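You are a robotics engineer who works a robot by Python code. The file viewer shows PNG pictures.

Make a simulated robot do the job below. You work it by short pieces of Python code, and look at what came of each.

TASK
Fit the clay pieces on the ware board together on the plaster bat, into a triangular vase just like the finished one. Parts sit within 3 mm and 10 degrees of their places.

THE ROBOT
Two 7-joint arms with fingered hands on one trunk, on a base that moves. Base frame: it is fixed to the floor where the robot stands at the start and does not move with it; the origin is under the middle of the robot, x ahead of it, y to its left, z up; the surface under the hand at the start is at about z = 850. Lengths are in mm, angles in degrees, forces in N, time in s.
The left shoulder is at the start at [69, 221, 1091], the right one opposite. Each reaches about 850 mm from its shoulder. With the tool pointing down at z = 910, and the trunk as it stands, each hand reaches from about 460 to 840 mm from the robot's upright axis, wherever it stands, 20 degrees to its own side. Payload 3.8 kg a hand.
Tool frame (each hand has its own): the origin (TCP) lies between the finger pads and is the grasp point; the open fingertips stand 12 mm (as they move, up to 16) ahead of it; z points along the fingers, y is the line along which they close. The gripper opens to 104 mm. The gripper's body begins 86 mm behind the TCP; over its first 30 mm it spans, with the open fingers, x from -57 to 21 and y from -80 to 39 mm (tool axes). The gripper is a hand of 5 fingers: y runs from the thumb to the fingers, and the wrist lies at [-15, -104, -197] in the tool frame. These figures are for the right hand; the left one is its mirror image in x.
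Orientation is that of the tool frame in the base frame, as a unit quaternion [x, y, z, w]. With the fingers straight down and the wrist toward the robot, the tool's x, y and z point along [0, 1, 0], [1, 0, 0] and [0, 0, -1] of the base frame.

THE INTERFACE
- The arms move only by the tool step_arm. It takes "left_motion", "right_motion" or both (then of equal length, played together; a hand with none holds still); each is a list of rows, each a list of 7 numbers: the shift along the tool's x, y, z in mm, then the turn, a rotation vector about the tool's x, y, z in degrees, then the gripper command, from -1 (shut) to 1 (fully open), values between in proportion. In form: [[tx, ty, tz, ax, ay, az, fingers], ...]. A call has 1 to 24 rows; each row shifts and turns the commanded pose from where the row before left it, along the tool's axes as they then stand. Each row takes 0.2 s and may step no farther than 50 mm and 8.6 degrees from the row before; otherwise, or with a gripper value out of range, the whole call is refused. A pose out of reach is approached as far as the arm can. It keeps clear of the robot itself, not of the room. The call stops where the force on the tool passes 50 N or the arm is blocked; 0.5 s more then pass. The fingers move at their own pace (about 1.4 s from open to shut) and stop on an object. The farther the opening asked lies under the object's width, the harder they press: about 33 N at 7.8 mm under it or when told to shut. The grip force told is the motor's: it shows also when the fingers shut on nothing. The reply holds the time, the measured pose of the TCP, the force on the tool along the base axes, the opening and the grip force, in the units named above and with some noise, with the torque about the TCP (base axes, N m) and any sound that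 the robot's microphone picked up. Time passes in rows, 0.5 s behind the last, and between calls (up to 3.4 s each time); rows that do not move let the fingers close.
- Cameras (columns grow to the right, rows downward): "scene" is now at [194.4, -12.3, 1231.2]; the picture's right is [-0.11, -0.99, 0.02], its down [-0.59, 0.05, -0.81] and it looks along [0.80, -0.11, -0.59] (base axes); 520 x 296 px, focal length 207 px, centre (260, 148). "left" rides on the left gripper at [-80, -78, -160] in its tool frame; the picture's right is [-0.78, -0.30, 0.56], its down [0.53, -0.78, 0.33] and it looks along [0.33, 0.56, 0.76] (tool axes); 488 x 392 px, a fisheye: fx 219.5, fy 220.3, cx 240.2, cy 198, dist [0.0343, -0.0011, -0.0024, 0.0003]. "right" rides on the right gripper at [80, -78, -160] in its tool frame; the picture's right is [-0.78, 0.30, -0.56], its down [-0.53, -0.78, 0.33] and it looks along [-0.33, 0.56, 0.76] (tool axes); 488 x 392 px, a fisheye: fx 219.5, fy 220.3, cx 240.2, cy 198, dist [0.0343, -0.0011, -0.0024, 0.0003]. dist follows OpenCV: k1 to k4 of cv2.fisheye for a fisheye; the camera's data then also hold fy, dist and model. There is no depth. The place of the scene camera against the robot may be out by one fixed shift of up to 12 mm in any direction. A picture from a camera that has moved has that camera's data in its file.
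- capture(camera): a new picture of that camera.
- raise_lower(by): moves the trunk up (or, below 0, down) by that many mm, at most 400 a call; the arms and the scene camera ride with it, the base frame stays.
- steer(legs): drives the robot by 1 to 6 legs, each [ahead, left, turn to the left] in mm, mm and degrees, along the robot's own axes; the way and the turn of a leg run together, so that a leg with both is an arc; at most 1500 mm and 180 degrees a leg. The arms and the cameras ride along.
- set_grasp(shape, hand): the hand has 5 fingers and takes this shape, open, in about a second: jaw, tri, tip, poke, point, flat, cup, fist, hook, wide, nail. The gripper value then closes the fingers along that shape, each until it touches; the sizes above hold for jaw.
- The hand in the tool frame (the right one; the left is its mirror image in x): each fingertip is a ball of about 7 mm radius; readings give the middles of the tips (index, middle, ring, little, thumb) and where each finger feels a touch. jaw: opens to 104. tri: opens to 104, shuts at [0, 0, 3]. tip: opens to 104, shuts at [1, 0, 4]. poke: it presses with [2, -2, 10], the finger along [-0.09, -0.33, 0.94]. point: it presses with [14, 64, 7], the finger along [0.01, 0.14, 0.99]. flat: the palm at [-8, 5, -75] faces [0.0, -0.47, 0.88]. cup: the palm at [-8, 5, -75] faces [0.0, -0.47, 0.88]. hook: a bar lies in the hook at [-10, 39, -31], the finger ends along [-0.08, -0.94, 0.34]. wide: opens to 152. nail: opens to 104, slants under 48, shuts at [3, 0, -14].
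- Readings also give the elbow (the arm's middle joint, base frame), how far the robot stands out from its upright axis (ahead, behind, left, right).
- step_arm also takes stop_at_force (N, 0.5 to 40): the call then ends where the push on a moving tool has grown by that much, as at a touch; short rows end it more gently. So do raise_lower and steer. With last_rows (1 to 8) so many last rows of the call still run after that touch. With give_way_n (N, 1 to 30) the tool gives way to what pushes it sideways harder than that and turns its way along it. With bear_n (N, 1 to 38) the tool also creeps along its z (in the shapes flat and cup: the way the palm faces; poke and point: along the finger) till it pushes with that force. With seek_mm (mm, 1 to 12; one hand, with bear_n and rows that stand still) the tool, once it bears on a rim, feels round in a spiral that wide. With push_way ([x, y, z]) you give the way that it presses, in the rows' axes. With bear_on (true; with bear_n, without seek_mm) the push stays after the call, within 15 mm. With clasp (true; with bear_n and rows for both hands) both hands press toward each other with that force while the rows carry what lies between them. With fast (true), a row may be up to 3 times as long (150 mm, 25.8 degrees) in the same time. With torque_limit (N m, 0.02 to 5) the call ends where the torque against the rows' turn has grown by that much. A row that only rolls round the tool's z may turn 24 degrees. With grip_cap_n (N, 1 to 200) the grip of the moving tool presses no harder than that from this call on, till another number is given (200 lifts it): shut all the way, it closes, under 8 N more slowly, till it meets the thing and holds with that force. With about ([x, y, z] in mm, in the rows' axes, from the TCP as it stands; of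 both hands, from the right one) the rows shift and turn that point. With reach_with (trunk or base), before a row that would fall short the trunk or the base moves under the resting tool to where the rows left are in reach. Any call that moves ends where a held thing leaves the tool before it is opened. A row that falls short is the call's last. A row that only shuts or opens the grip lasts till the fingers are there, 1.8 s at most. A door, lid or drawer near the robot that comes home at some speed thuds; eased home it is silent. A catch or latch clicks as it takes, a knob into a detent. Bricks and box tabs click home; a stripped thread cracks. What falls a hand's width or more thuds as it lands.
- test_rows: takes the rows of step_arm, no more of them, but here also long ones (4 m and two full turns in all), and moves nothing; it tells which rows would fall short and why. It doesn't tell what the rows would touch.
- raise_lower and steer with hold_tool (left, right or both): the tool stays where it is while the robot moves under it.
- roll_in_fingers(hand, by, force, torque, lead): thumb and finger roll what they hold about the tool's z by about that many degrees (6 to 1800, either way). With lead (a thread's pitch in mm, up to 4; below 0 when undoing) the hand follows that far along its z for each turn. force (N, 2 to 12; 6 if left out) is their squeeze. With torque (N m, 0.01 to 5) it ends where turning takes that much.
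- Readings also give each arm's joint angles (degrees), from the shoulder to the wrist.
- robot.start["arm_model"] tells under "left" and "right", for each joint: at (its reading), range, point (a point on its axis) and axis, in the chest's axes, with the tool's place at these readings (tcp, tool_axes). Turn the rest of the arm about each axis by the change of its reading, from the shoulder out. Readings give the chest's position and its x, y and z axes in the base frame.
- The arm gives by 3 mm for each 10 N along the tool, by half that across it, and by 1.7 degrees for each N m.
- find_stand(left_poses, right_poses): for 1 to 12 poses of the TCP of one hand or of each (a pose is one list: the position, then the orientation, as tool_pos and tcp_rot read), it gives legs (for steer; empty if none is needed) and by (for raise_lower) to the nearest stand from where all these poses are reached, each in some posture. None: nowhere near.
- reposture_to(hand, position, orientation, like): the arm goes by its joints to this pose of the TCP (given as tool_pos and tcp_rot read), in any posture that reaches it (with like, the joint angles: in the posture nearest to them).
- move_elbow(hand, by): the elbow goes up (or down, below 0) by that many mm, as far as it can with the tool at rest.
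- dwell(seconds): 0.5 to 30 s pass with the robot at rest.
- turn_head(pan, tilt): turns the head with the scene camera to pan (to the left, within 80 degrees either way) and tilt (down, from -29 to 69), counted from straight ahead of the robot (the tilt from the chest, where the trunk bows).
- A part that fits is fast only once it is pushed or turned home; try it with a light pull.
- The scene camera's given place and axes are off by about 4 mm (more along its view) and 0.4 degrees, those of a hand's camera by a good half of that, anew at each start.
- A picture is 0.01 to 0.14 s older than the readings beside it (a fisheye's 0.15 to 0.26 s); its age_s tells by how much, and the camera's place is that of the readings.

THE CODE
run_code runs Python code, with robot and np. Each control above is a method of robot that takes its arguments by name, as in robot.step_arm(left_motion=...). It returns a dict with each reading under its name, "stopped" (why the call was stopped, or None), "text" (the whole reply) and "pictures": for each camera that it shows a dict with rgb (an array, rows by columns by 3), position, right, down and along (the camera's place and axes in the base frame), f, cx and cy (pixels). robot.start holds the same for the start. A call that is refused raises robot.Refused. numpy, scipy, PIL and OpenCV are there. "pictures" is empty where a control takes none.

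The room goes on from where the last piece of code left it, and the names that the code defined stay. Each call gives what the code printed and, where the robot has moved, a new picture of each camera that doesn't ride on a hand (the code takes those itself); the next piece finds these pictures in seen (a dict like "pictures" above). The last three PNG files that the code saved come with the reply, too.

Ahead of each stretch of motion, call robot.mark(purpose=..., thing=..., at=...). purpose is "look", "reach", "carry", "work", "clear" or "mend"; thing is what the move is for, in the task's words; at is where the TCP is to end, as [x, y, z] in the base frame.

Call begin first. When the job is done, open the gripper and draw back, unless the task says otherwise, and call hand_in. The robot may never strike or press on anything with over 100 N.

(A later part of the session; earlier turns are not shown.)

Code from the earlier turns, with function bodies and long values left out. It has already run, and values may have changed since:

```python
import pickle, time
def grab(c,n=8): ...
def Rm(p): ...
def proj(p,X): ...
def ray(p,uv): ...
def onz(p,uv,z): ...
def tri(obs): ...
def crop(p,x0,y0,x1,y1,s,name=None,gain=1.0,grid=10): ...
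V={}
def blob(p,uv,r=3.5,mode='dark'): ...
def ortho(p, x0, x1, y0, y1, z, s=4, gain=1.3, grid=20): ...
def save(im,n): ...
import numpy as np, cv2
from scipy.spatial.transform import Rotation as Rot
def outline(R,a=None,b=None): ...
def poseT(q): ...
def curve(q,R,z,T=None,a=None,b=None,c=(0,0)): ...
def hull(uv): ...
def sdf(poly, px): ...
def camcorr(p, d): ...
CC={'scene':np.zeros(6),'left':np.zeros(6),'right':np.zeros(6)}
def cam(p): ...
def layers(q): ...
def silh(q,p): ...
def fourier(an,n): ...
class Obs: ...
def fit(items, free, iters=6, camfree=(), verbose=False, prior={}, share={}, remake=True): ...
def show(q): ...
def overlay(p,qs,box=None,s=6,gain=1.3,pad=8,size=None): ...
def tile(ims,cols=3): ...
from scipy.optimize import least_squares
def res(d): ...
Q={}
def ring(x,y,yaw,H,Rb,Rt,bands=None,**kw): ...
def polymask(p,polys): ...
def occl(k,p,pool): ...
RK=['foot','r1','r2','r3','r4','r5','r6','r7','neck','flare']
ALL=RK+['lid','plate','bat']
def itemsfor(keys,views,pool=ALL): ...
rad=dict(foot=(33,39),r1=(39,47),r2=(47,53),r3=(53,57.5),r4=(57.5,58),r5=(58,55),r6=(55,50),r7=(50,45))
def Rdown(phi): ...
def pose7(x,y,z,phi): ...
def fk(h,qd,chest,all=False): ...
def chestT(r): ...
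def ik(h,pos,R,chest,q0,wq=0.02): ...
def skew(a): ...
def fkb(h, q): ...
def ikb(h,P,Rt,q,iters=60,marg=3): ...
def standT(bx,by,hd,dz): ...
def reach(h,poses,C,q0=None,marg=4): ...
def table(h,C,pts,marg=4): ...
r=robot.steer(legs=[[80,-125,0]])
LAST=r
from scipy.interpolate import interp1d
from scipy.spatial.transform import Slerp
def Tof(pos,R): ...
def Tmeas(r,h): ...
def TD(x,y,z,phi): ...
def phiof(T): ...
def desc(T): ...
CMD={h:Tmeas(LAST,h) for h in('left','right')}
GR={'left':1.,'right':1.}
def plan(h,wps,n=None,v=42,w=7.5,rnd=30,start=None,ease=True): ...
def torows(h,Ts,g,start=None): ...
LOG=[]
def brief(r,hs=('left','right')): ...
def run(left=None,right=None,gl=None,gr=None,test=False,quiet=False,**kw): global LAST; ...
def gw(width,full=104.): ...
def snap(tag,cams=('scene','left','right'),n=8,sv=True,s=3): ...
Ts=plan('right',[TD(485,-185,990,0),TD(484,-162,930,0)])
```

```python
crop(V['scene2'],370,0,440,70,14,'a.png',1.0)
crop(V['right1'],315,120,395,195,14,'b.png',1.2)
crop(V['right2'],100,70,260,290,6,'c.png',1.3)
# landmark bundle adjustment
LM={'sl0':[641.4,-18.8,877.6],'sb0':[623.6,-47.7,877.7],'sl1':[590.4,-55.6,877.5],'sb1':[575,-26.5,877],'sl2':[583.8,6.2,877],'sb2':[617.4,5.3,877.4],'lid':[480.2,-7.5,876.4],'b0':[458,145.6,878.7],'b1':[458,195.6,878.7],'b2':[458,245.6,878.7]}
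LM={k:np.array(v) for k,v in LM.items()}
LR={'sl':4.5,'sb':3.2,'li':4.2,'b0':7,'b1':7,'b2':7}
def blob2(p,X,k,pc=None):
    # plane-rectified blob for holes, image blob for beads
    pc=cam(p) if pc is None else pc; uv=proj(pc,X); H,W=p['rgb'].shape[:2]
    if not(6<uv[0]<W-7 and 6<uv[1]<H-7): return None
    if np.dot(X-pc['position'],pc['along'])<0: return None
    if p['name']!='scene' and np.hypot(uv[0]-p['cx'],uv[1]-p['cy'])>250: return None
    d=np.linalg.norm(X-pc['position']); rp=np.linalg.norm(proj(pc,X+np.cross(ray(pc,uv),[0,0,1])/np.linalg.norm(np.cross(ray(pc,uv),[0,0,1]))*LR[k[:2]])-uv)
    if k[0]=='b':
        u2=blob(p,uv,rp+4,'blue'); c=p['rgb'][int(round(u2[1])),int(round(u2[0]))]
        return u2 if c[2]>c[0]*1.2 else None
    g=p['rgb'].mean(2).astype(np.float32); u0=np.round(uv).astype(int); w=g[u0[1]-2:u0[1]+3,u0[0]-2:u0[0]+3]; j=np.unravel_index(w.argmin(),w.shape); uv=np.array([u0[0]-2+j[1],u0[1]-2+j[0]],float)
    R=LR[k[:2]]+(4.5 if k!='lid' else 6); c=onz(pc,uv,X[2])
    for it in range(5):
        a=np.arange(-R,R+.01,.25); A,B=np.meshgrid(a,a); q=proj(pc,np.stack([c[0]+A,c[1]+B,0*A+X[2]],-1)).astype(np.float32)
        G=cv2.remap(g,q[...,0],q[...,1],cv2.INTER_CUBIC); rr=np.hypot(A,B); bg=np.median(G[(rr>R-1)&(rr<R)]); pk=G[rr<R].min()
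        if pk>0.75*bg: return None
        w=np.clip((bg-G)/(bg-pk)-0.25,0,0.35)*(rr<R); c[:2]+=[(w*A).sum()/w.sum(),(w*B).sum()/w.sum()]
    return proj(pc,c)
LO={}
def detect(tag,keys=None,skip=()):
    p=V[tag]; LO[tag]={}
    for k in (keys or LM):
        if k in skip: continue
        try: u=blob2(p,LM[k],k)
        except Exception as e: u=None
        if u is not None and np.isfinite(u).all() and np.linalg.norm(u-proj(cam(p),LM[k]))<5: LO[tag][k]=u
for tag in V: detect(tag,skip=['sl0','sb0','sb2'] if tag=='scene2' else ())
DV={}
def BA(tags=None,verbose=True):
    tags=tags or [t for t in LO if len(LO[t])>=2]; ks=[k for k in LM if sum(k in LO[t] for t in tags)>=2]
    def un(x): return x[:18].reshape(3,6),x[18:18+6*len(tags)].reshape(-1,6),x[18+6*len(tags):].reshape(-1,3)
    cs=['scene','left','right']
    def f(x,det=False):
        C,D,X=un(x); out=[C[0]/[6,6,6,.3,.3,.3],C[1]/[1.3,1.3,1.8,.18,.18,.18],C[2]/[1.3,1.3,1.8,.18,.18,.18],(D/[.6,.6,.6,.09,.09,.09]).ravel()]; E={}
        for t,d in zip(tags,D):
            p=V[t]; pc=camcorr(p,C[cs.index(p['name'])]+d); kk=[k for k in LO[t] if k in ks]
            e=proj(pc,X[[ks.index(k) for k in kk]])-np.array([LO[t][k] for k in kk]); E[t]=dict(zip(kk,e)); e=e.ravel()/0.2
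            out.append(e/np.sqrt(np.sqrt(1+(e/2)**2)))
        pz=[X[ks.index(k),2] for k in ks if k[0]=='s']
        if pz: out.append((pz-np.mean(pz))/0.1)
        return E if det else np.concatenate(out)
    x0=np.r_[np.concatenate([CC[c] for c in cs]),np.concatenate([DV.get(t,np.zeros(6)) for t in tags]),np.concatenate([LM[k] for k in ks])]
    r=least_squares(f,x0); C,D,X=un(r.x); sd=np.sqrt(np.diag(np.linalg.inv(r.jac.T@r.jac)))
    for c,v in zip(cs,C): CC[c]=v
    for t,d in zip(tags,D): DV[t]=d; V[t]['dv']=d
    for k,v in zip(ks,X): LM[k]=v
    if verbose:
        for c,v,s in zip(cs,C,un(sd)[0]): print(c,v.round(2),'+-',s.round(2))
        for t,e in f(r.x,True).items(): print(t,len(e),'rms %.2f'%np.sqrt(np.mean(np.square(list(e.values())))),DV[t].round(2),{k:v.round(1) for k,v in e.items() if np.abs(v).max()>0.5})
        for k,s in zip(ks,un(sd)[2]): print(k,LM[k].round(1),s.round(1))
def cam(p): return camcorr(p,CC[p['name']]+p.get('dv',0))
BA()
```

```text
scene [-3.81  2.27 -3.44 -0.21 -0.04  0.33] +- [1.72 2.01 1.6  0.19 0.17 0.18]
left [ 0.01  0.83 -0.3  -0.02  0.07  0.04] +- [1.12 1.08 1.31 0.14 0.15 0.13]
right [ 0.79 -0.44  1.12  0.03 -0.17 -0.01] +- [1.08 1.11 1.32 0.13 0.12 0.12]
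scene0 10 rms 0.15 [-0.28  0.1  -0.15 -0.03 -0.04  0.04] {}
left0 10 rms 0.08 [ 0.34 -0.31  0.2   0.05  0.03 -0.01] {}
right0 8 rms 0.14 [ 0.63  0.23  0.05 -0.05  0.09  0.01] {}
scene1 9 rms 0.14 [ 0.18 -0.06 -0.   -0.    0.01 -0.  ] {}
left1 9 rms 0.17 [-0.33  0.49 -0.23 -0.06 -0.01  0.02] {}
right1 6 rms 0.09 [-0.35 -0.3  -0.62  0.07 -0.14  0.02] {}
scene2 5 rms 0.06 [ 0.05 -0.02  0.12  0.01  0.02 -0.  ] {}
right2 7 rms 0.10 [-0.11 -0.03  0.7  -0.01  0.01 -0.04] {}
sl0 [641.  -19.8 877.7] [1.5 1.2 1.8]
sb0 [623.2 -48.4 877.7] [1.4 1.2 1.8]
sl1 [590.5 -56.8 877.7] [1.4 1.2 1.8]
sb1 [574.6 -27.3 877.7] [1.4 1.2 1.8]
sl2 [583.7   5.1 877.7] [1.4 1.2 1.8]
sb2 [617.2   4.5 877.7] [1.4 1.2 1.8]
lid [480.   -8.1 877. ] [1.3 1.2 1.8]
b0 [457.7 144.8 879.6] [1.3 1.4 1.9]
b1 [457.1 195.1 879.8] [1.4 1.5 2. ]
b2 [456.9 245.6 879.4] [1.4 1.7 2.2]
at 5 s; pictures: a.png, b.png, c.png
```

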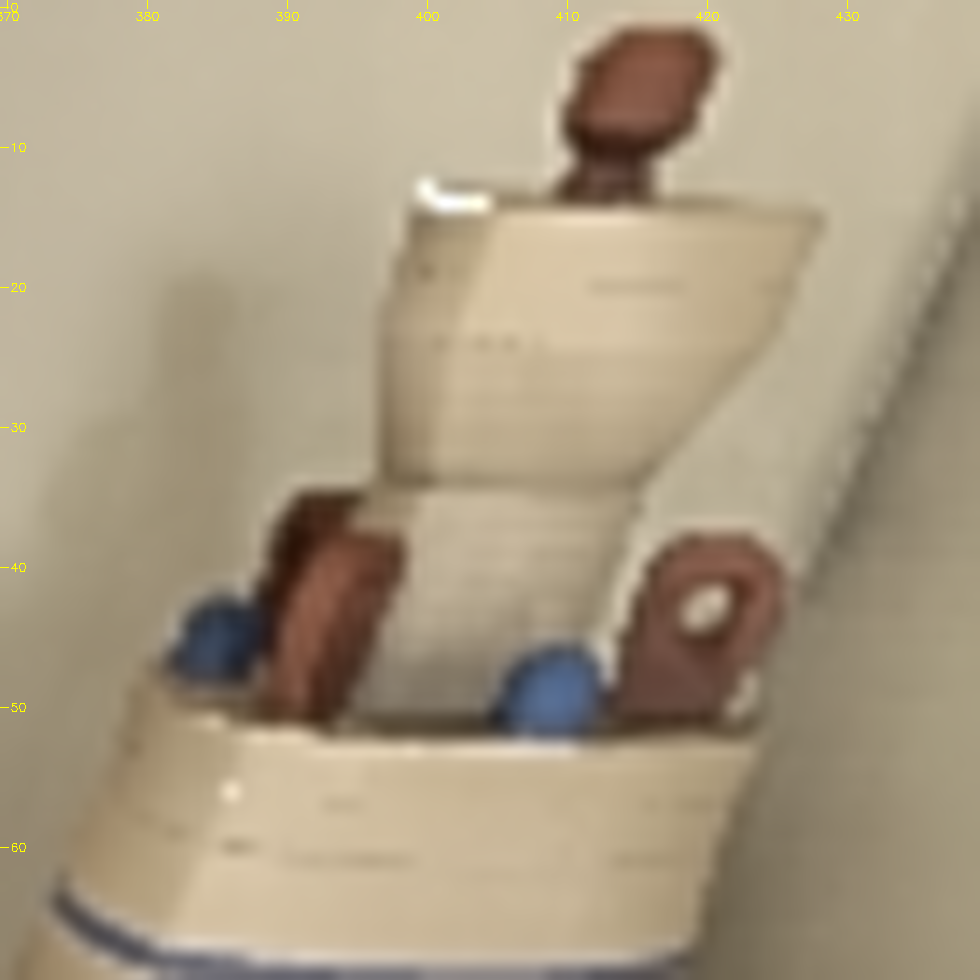

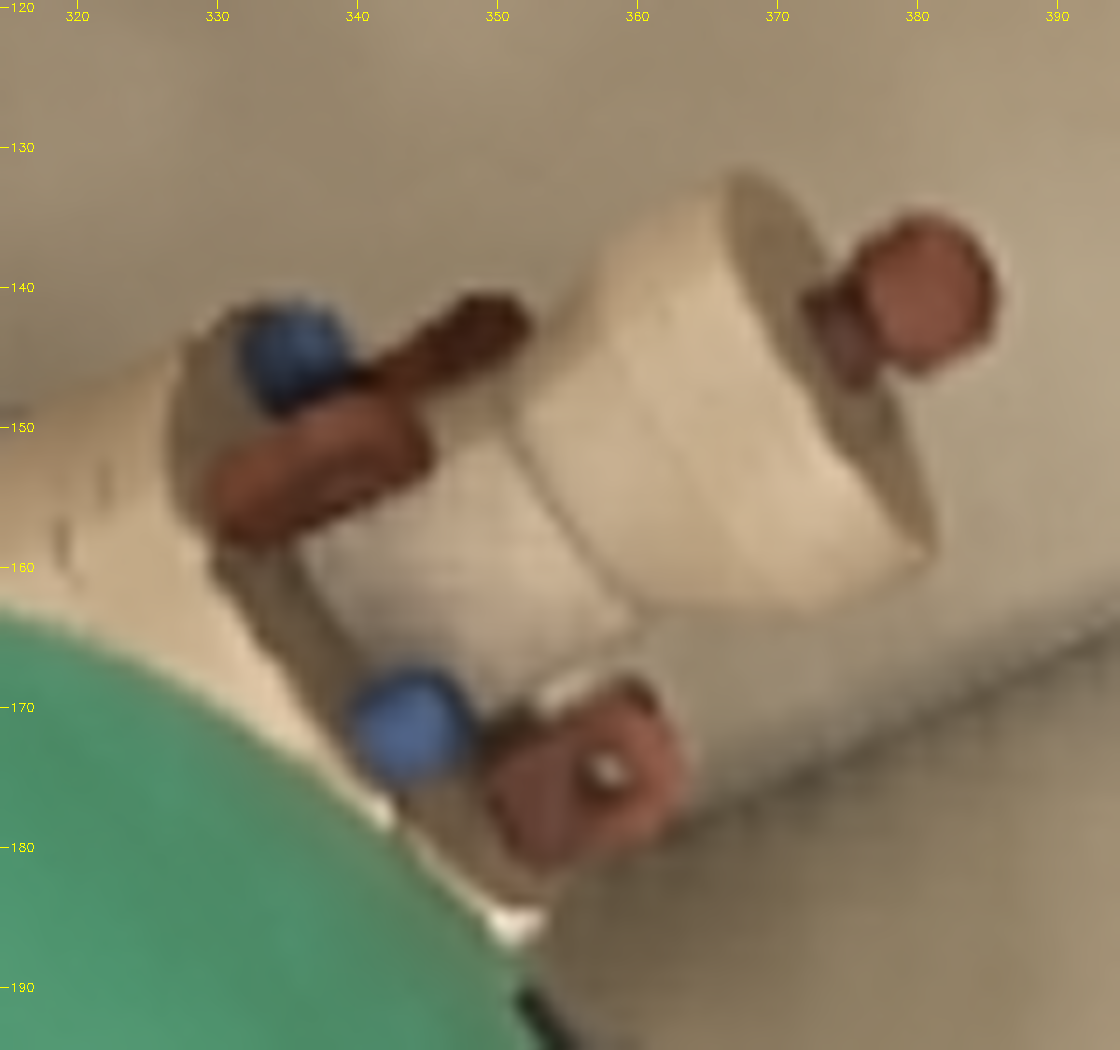

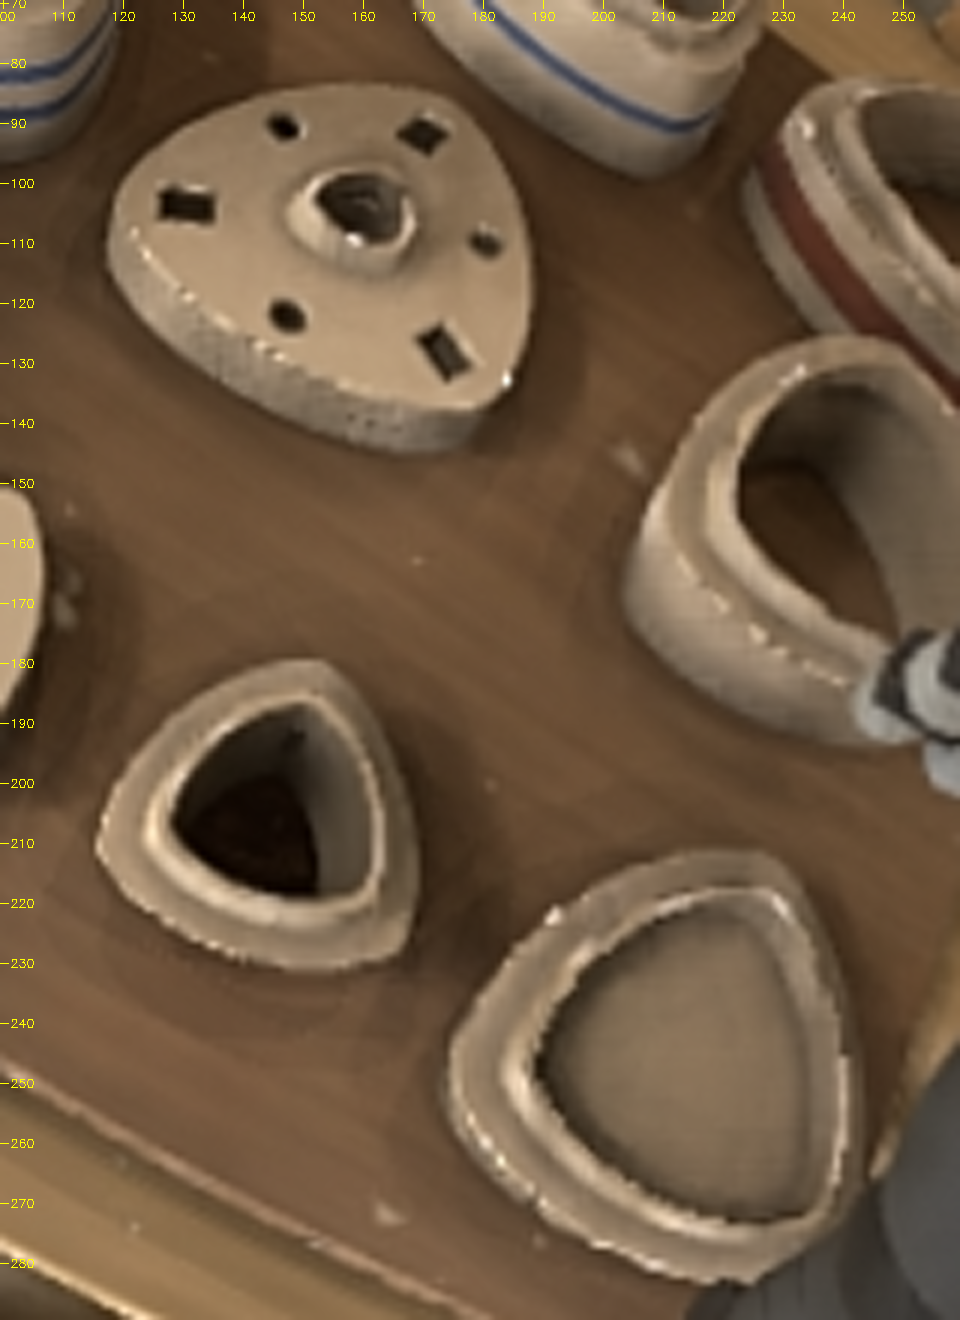

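```python
def handmask(p,d=2):
    im=cv2.GaussianBlur(p['rgb'],(0,0),0.7); R,G,B=im[...,0],im[...,1],im[...,2]; s=R+G+B+10
    m=((R-B)/s<0.028)|(G>R*1.1); m&=~((B-R)/s>0.07)|(G>B)
    m=cv2.morphologyEx(m.astype(np.uint8),cv2.MORPH_OPEN,np.ones((3,3)))
    m=cv2.morphologyEx(m,cv2.MORPH_CLOSE,np.ones((5,5)))
    n,lab,st,_=cv2.connectedComponentsWithStats(m); big=np.isin(lab,[i for i in range(1,n) if st[i,4]>400])
    return cv2.dilate(big.astype(np.uint8),cv2.getStructuringElement(cv2.MORPH_ELLIPSE,(2*d+1,2*d+1)))>0
for t in V:
    if V[t]['name']!='scene': V[t]['mask']=handmask(V[t])
V['scene2']['mask']=polymask(V['scene2'],[[(150,185),(170,162),(245,162),(262,112),(330,112),(335,143),(520,120),(520,195),(345,188),(348,222),(272,224),(272,260),(256,260),(245,192),(190,195),(175,207),(158,203)]])
def bright(p,X,r=5):
    pc=cam(p); uv=proj(pc,np.array(X)); q=dict(p); q['rgb']=-p['rgb']; return pc,blob(q,uv,r)
for nm,uv,z in [('spotA',(204.3,145.8),861),('spotB',(164,272),861),('table',(240.5,313),850)]:
    X=onz(cam(V['right2']),np.array(uv),z); o=[]
    for t in ['right2','right0','right1','left0','left1','scene0','scene1']:
        p=V[t]; u=proj(cam(p),X)
        if 8<u[0]<480 and 8<u[1]<p['rgb'].shape[0]-8 and not(p['name']!='scene' and np.hypot(u[0]-240,u[1]-198)>245): o.append(bright(p,X,4 if nm!='table' else 7))
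    X,e=tri(o); print(nm,X.round(1),e)
def vmask(p,s=2):
    im=p['rgb'].copy(); im[p['mask']]*=np.array([1.5,.5,.5]); return cv2.resize(np.clip(im,0,255).astype(np.uint8),None,fx=s,fy=s)
save(tile([vmask(V[t],1.5) for t in['right0','right2','left0','left1']],2),'a.png')
```

```text
spotA [ 609.8 -107.9  867.1] [array([ 3.87, -0.07]), array([-2.78,  0.77]), array([3.59, 2.18]), array([ 2.18, -2.25]), array([ 3.  , -1.74]), array([-3.96, -0.67]), array([-3.82,  1.53])]
spotB [ 439.  -131.4  857.6] [array([-1.48,  0.97]), array([-0.25,  0.95]), array([ 1.22, -0.36]), array([-0.35, -2.18]), array([-0.53,  1.66])]
table [ 435.8 -243.3  849.2] [array([-0.24, -0.44]), array([ 0.41, -0.11]), array([-0.03,  1.29]), array([-0.31, -0.34]), array([-0.55, -0.13])]
at 5 s; pictures: a.png
```

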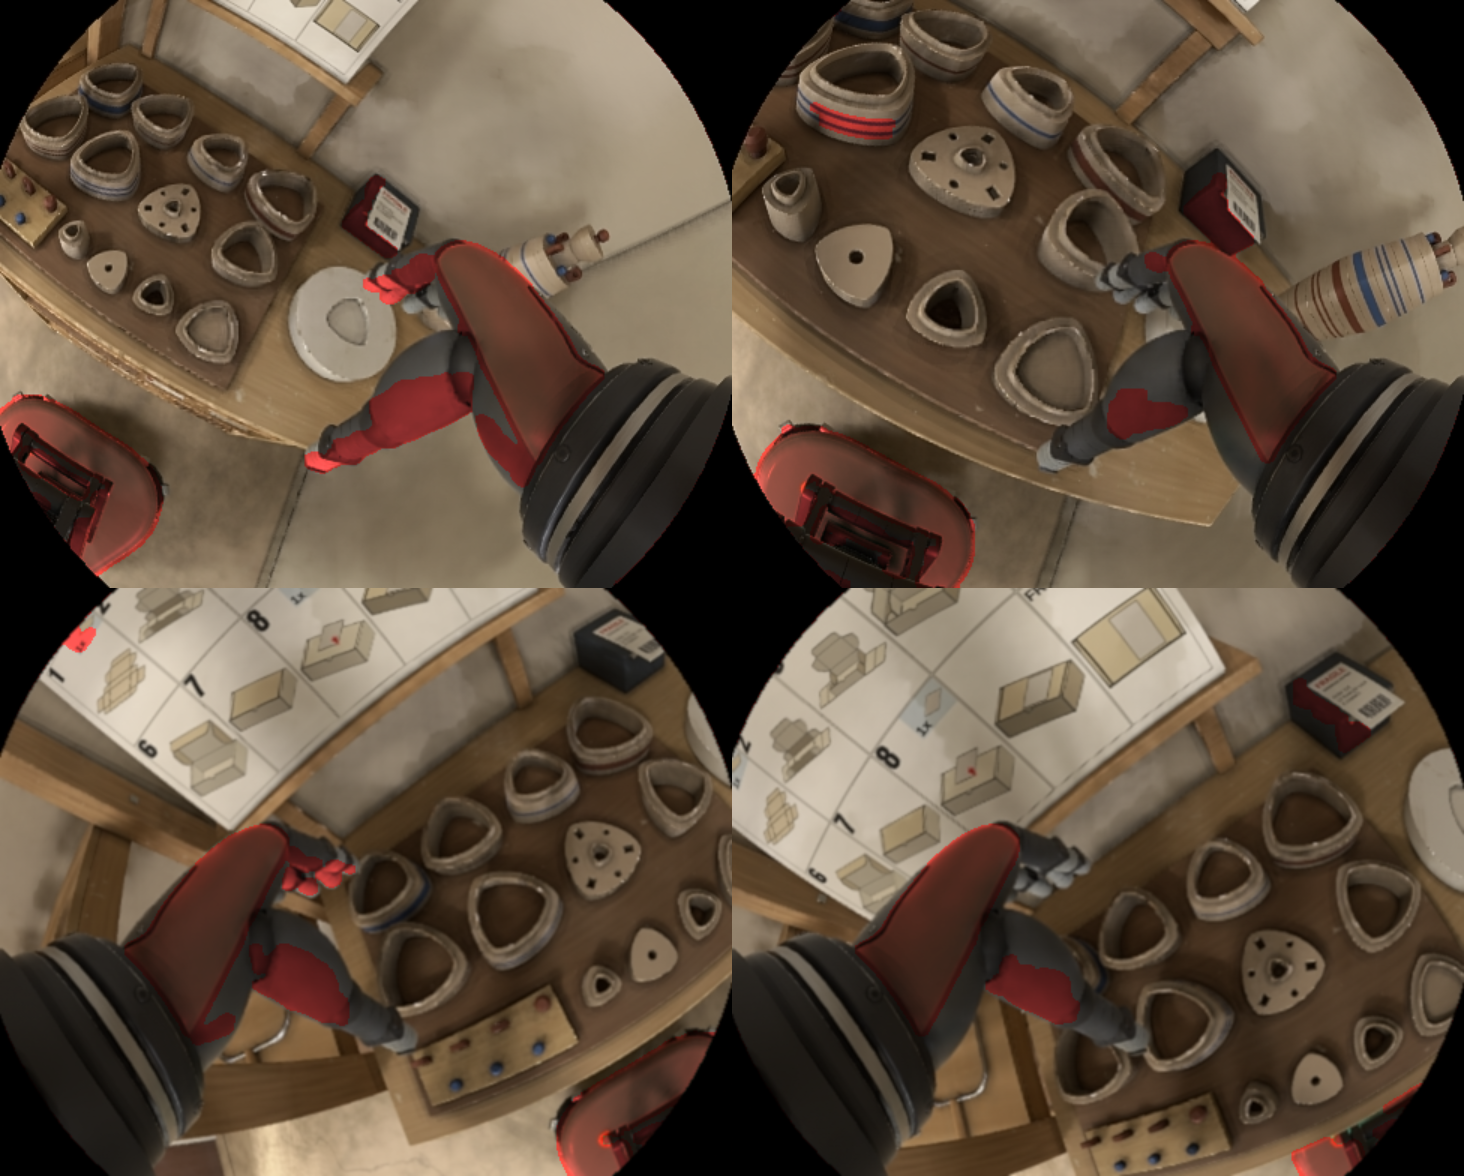

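```python
p=V['right2']
for n,(u,v) in dict(thumb=(270,270),tip=(208,305),tip2=(247,186),fing=(275,182),foot=(180,250),bat=(285,215),board=(170,170),wall=(380,100),knuck=(218,297)).items():
    c=p['rgb'][v-1:v+2,u-1:u+2].mean((0,1)); print(n,c.round(),((c[0]-c[2])/(c.sum()+10)).round(3))
def handmask(p,d=2,th=0.062):
    im=cv2.GaussianBlur(p['rgb'],(0,0),0.7); R,G,B=im[...,0],im[...,1],im[...,2]; s=R+G+B+10
    m=((R-B)/s<th)|(G>R*1.1); m&=~((B-R)/s>0.05)|(G>B)
    m=cv2.morphologyEx(m.astype(np.uint8),cv2.MORPH_OPEN,np.ones((3,3)))
    m=cv2.morphologyEx(m,cv2.MORPH_CLOSE,np.ones((5,5)))
    n,lab,st,_=cv2.connectedComponentsWithStats(m); seed=(260,330) if p['name']=='right' else (260,150)
    big=lab==lab[seed]
    return cv2.dilate(big.astype(np.uint8),cv2.getStructuringElement(cv2.MORPH_ELLIPSE,(2*d+1,2*d+1)))>0
for t in V:
    if V[t]['name']!='scene': V[t]['mask']=handmask(V[t])
save(tile([vmask(V[t],1.5) for t in['right0','right2','left0','left1']],2),'a.png')
def sweep(box,tags,zs):
    out=[]
    for z in zs:
        ims=[]
        for t in tags:
            g=ortho(cam(V[t]),*box,z,2,1.3,0).astype(np.float32).mean(2); g=cv2.GaussianBlur(g,(0,0),2)-cv2.GaussianBlur(g,(0,0),8); g=(g-g.mean())/g.std(); ims.append(g)
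        out.append(np.mean([(ims[0]*g).mean() for g in ims[1:]]))
    return zs[int(np.argmax(out))],round(max(out),2)
zs=np.arange(845,875,0.5)
print(sweep((590,618,-102,-80),['right2','left0','left1','scene0','scene1'],zs), sweep((434,452,-145,-115),['right2','scene0','scene1','scene2'],zs), sweep((425,460,-260,-228),['right2','right0','right1','scene0','scene1'],zs))
```

```text
thumb [62. 61. 59.] 0.018
tip [130. 126. 117.] 0.034
tip2 [49. 45. 40.] 0.06
fing [56. 54. 50.] 0.035
foot [111.  94.  75.] 0.127
bat [125. 113.  97.] 0.083
board [86. 63. 43.] 0.209
wall [142. 128. 109.] 0.084
knuck [51. 47. 42.] 0.061
(np.float64(862.5), np.float32(0.81)) (np.float64(860.0), np.float32(0.94)) (np.float64(855.5), np.float32(0.27))
at 5 s; pictures: a.png
```

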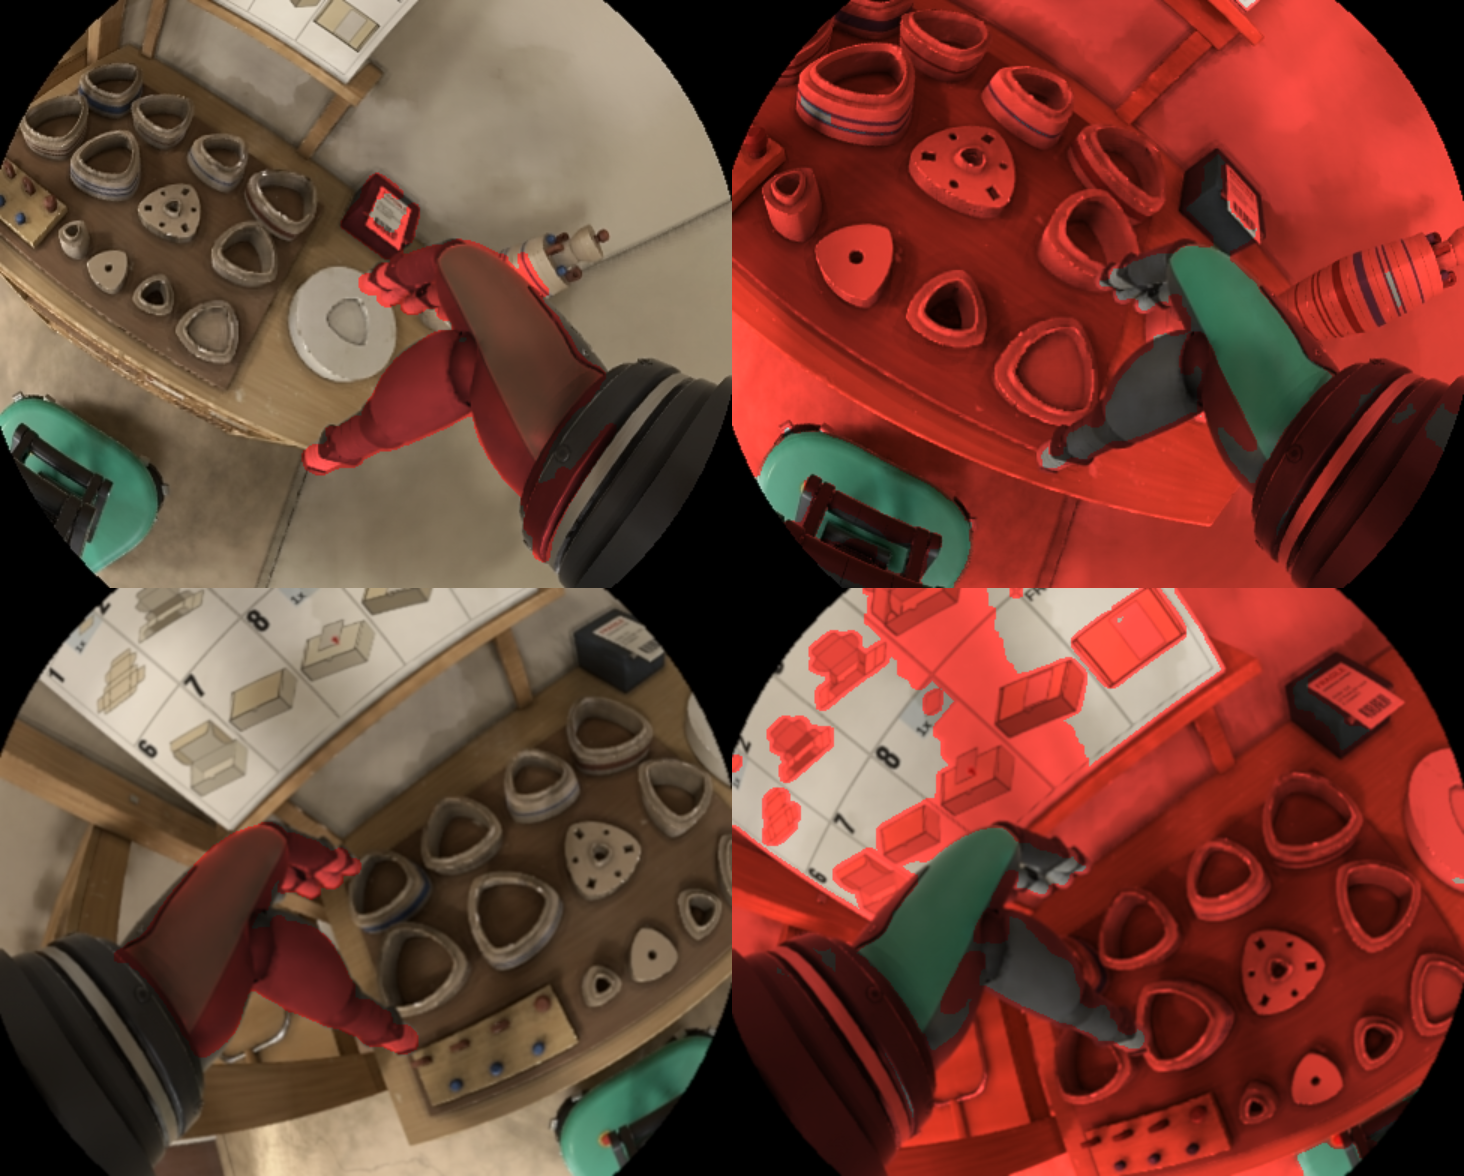

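```python
def handmask(p,d=2,th=0.066):
    im=cv2.GaussianBlur(p['rgb'],(0,0),0.7); R,G,B=im[...,0],im[...,1],im[...,2]; s=R+G+B+10
    m=((R-B)/s<th)|(G>R*1.1)|(((R-B)/s<0.10)&(s<150)); m&=~((B-R)/s>0.04)|(G>B)
    m=cv2.morphologyEx(m.astype(np.uint8),cv2.MORPH_OPEN,np.ones((3,3)))
    m=cv2.morphologyEx(m,cv2.MORPH_CLOSE,np.ones((5,5)))
    n,lab,st,_=cv2.connectedComponentsWithStats(m); seed=(215,335) if p['name']=='right' else (215,148)
    big=(lab==lab[seed])&(lab>0)
    return cv2.dilate(big.astype(np.uint8),cv2.getStructuringElement(cv2.MORPH_ELLIPSE,(2*d+1,2*d+1)))>0
for t in V:
    if V[t]['name']!='scene': V[t]['mask']=handmask(V[t])
ZB=861.3
init=dict(foot=(485,-165,1,19),r1=(606,-151,15,35),r2=(734,106,-9,33),r3=(604,234,6,33),r4=(732,-148,-11,33),r5=(735,237,-1,31),r6=(605,105,15,33),r7=(734,-21,-9,33),neck=(484,58,0,33),flare=(486,-80,14,20),lid=(480,-8,-10,15.5),plate=(605,-23.8,6.5,16.4))
for k,(x,y,yw,H) in init.items(): Q[k].update(x=x,y=y,yaw=yw,H=H,z=ZB)
for k,(a,b) in {**rad,'neck':(19.5,18),'flare':(18,26)}.items():
    Q[k].update(Rb=a,Rt=b,Rl=b-7,Ri=b-11.5,Rib=a-7,hl=6.,tp=1.0)
    if 'bands' in Q[k]: Q[k]['zb']=15.
Q['foot'].update(Rib=26,zi=17)
VS=[V[t] for t in['scene0','scene1','left0','left1','right0','right1','right2']]
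t=time.time()
for k in RK:
    Q[k]['prior']={'Rb':(Q[k]['Rb'],0.3),'hl':(6,0.5),'tp':(1,0.5)}
    fr=['x','y','yaw','H','Rb','Rt','Rl','Ri','Rib','hl']+(['zb'] if 'bands' in Q[k] else [])+(['zi'] if k=='foot' else [])
    fit(itemsfor([k],VS),[fr],iters=9); print(k,show(Q[k]))
Q['bat'].update(z=850,H=33,x=611,y=-340,Rt=92,yaw=-4)
sd,_=fit(itemsfor(['bat'],[V[t] for t in['scene0','scene1','left1','right0','right1']]),[['x','y','yaw','z','H','Rt','Ri','d']],iters=12); print(show(Q['bat']),sd)
print(time.time()-t)
save(overlay(V['right2'],[Q[k] for k in ALL[:-1]],(10,0,300,290),5,1.3),'a.png')
save(tile([overlay(V[t],[Q['bat']],size=750,gain=1.0) for t in['scene1','right1']]),'b.png')
```

```text
foot {'x': 486.0, 'y': -166.5, 'z': 861.3, 'yaw': 0.9, 'H': 17.8, 'Rb': 34.0, 'Rt': 40.3, 'hl': 5.7, 'Rl': 31.7, 'Ri': 28.8, 'Rib': 23.2, 'tp': 1.0, 'zi': 19.3}
r1 {'x': 605.9, 'y': -151.8, 'z': 861.3, 'yaw': 14.8, 'H': 35.3, 'Rb': 38.4, 'Rt': 47.2, 'hl': 5.8, 'Rl': 41.3, 'Ri': 35.3, 'Rib': 34.3, 'tp': 1.0}
r2 {'x': 733.0, 'y': 105.6, 'z': 861.3, 'yaw': -9.6, 'H': 34.9, 'Rb': 46.5, 'Rt': 54.0, 'hl': 6.1, 'Rl': 44.4, 'Ri': 41.3, 'Rib': 43.9, 'tp': 1.0, 'zb': 17.4}
r3 {'x': 603.0, 'y': 233.0, 'z': 861.3, 'yaw': 5.5, 'H': 33.8, 'Rb': 52.5, 'Rt': 57.9, 'hl': 6.7, 'Rl': 49.8, 'Ri': 45.3, 'Rib': 53.5, 'tp': 1.0, 'zb': 15.5}
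r4 {'x': 733.3, 'y': -150.5, 'z': 861.3, 'yaw': -14.7, 'H': 33.4, 'Rb': 56.2, 'Rt': 59.6, 'hl': 8.2, 'Rl': 52.8, 'Ri': 46.0, 'Rib': 54.6, 'tp': 1.0, 'zb': 19.3}
r5 {'x': 732.6, 'y': 234.6, 'z': 861.3, 'yaw': -1.7, 'H': 31.6, 'Rb': 57.5, 'Rt': 56.6, 'hl': 7.5, 'Rl': 46.5, 'Ri': 42.4, 'Rib': 53.7, 'tp': 1.0, 'zb': 15.0}
r6 {'x': 603.8, 'y': 104.8, 'z': 861.3, 'yaw': 14.2, 'H': 32.6, 'Rb': 54.0, 'Rt': 51.4, 'hl': 7.9, 'Rl': 44.8, 'Ri': 37.5, 'Rib': 49.8, 'tp': 1.0, 'zb': 16.0}
r7 {'x': 732.9, 'y': -22.2, 'z': 861.3, 'yaw': -9.9, 'H': 33.4, 'Rb': 48.4, 'Rt': 46.3, 'hl': 6.8, 'Rl': 39.2, 'Ri': 31.4, 'Rib': 45.0, 'tp': 1.0, 'zb': 18.1}
neck {'x': 483.4, 'y': 57.7, 'z': 861.3, 'yaw': -1.1, 'H': 32.1, 'Rb': 19.5, 'Rt': 17.5, 'hl': 5.8, 'Rl': 10.6, 'Ri': 7.5, 'Rib': 13.0, 'tp': 1.0}
flare {'x': 485.6, 'y': -81.4, 'z': 861.3, 'yaw': 14.3, 'H': 18.3, 'Rb': 18.0, 'Rt': 26.4, 'hl': 6.5, 'Rl': 19.1, 'Ri': 16.3, 'Rib': 12.7, 'tp': 1.0}
{'x': 611.9, 'y': -340.4, 'z': 854.2, 'yaw': -2.2, 'H': 29.5, 'Rt': 92.0, 'Ri': 36.9, 'tp': 2.0, 'd': 0.5} {(0, 'x'): 0.1, (0, 'y'): 0.08, (0, 'yaw'): 0.37, (0, 'z'): 0.17, (0, 'H'): 0.2, (0, 'Rt'): 0.07, (0, 'Ri'): 0.08, (0, 'd'): 0.25}
80.99449038505554
at 5 s; pictures: a.png, b.png
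```

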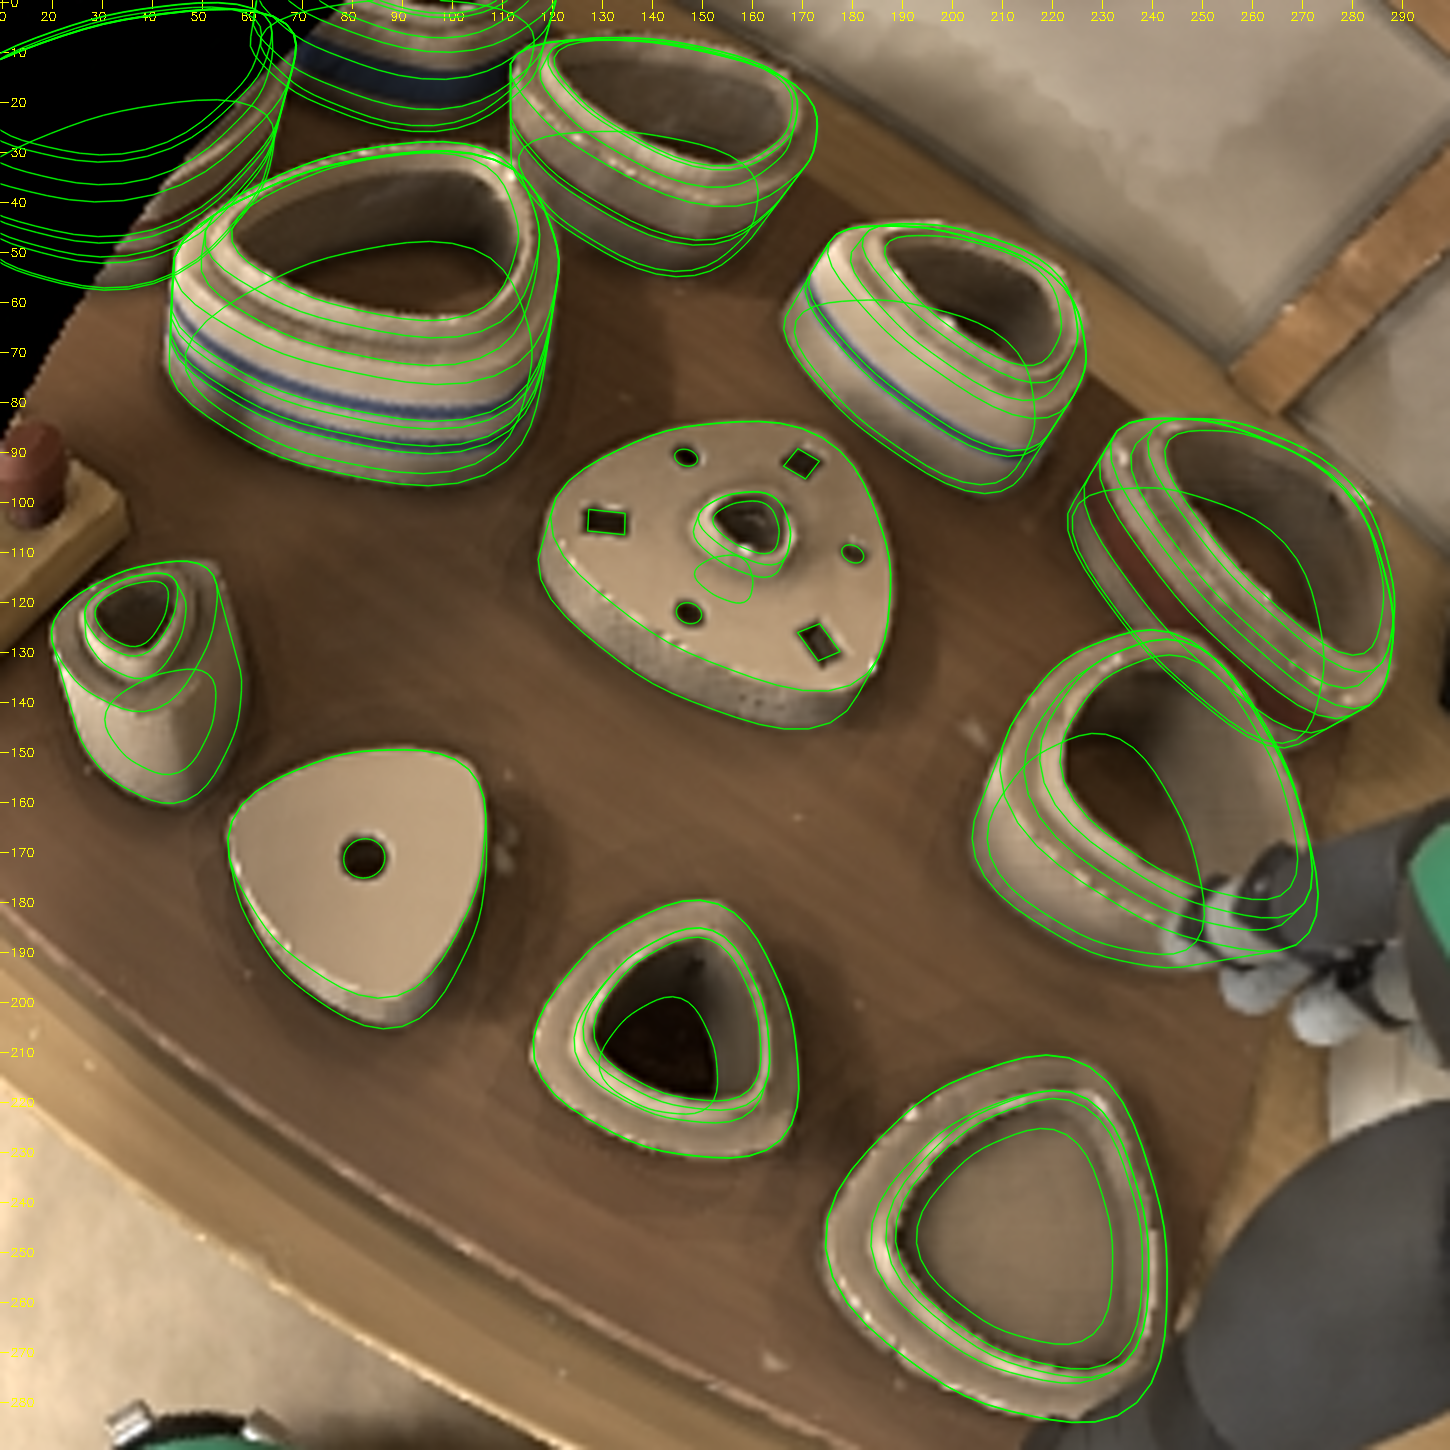

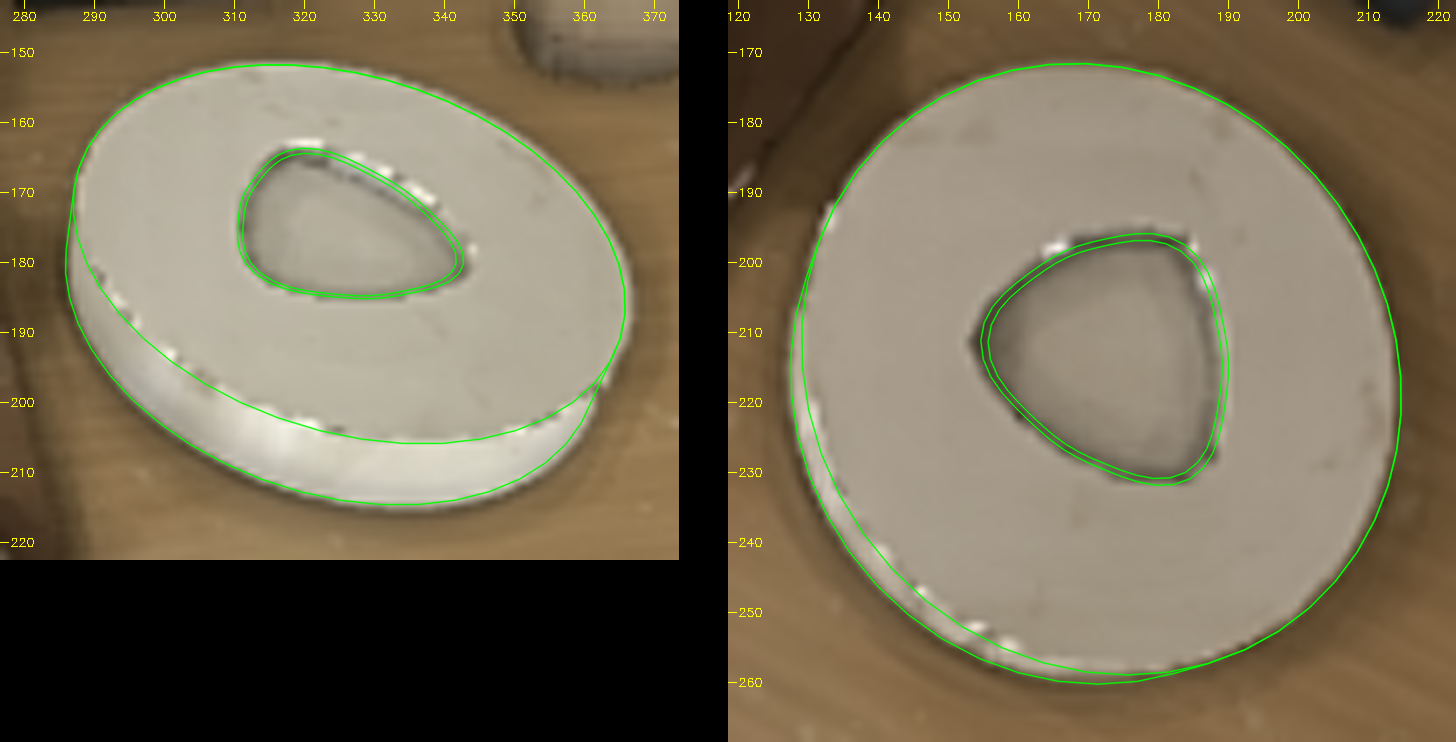

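```python
r=robot.set_grasp(shape='tri',hand='right'); LAST=r; brief(r,['right'])
off=np.array([-1,1.2,2.5])*0.6
robot.mark(purpose='reach',thing='foot piece',at=[488.7,-163.4,881.5])
Ts=plan('right',[TD(*(np.array([488.7,-163.4,915])-off),0.9),TD(*(np.array([488.7,-163.4,881.5])-off),0.9)],n=5,rnd=10)
run(right=Ts,gr=gw(96))
snap('3',('right','left'),sv=False)
crop(V['right3'],150,130,350,330,6,'a.png',1.3); crop(V['left3'],380,200,488,330,8,'b.png',1.5);
```

```text
t 5.8 stopped: None
  right [ 483.1 -160.5  932.7] phi -0.08 tilt [0. 0.] | meas-cmd [-0.9  1.5  2.7] [ 0.   0.  -0.1]
    F [-0.2, -0.3, 0.5] T [-0.01, -0.03, -0.03] w 102.0 ff 0.0 elbow [395.0, -503.0, 1091.4] q [100.5, 38.1, -81.5, 135.8, -122.3, 99.6, -87.4]
    tips [[9.5, 57.4, 2.3], [-8.3, 58.8, 4.1], [-24.9, -6.9, -51.8], [-37.2, -9.3, -57.0], [0.4, -58.3, 2.2]]
   > chest position: [106.5, -124.2, 1101.7]
t 7.2 stopped: None
  right [ 487.8 -161.9  884. ] phi 0.97 tilt [-0.08  0.08] | meas-cmd [-1.5  2.2  4. ] [-0.1  0.1  0.1]
    F [0.4, 0.1, -0.1] T [-0.03, 0.02, -0.02] w 95.1 ff 0.1 elbow [387.6, -505.5, 1073.0] q [96.0, 39.3, -87.8, 135.3, -131.0, 94.8, -87.2]
    tips [[8.6, 51.3, 5.6], [-9.4, 54.7, 3.1], [-24.6, -7.7, -55.1], [-37.0, -7.4, -62.1], [0.1, -56.4, 2.7]]
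   > right joints allow a turn about the tool's z of: [290.0, -60.0]
   > chest position: [106.5, -124.2, 1101.7]
at 7 s; pictures: scene, a.png, b.png
```

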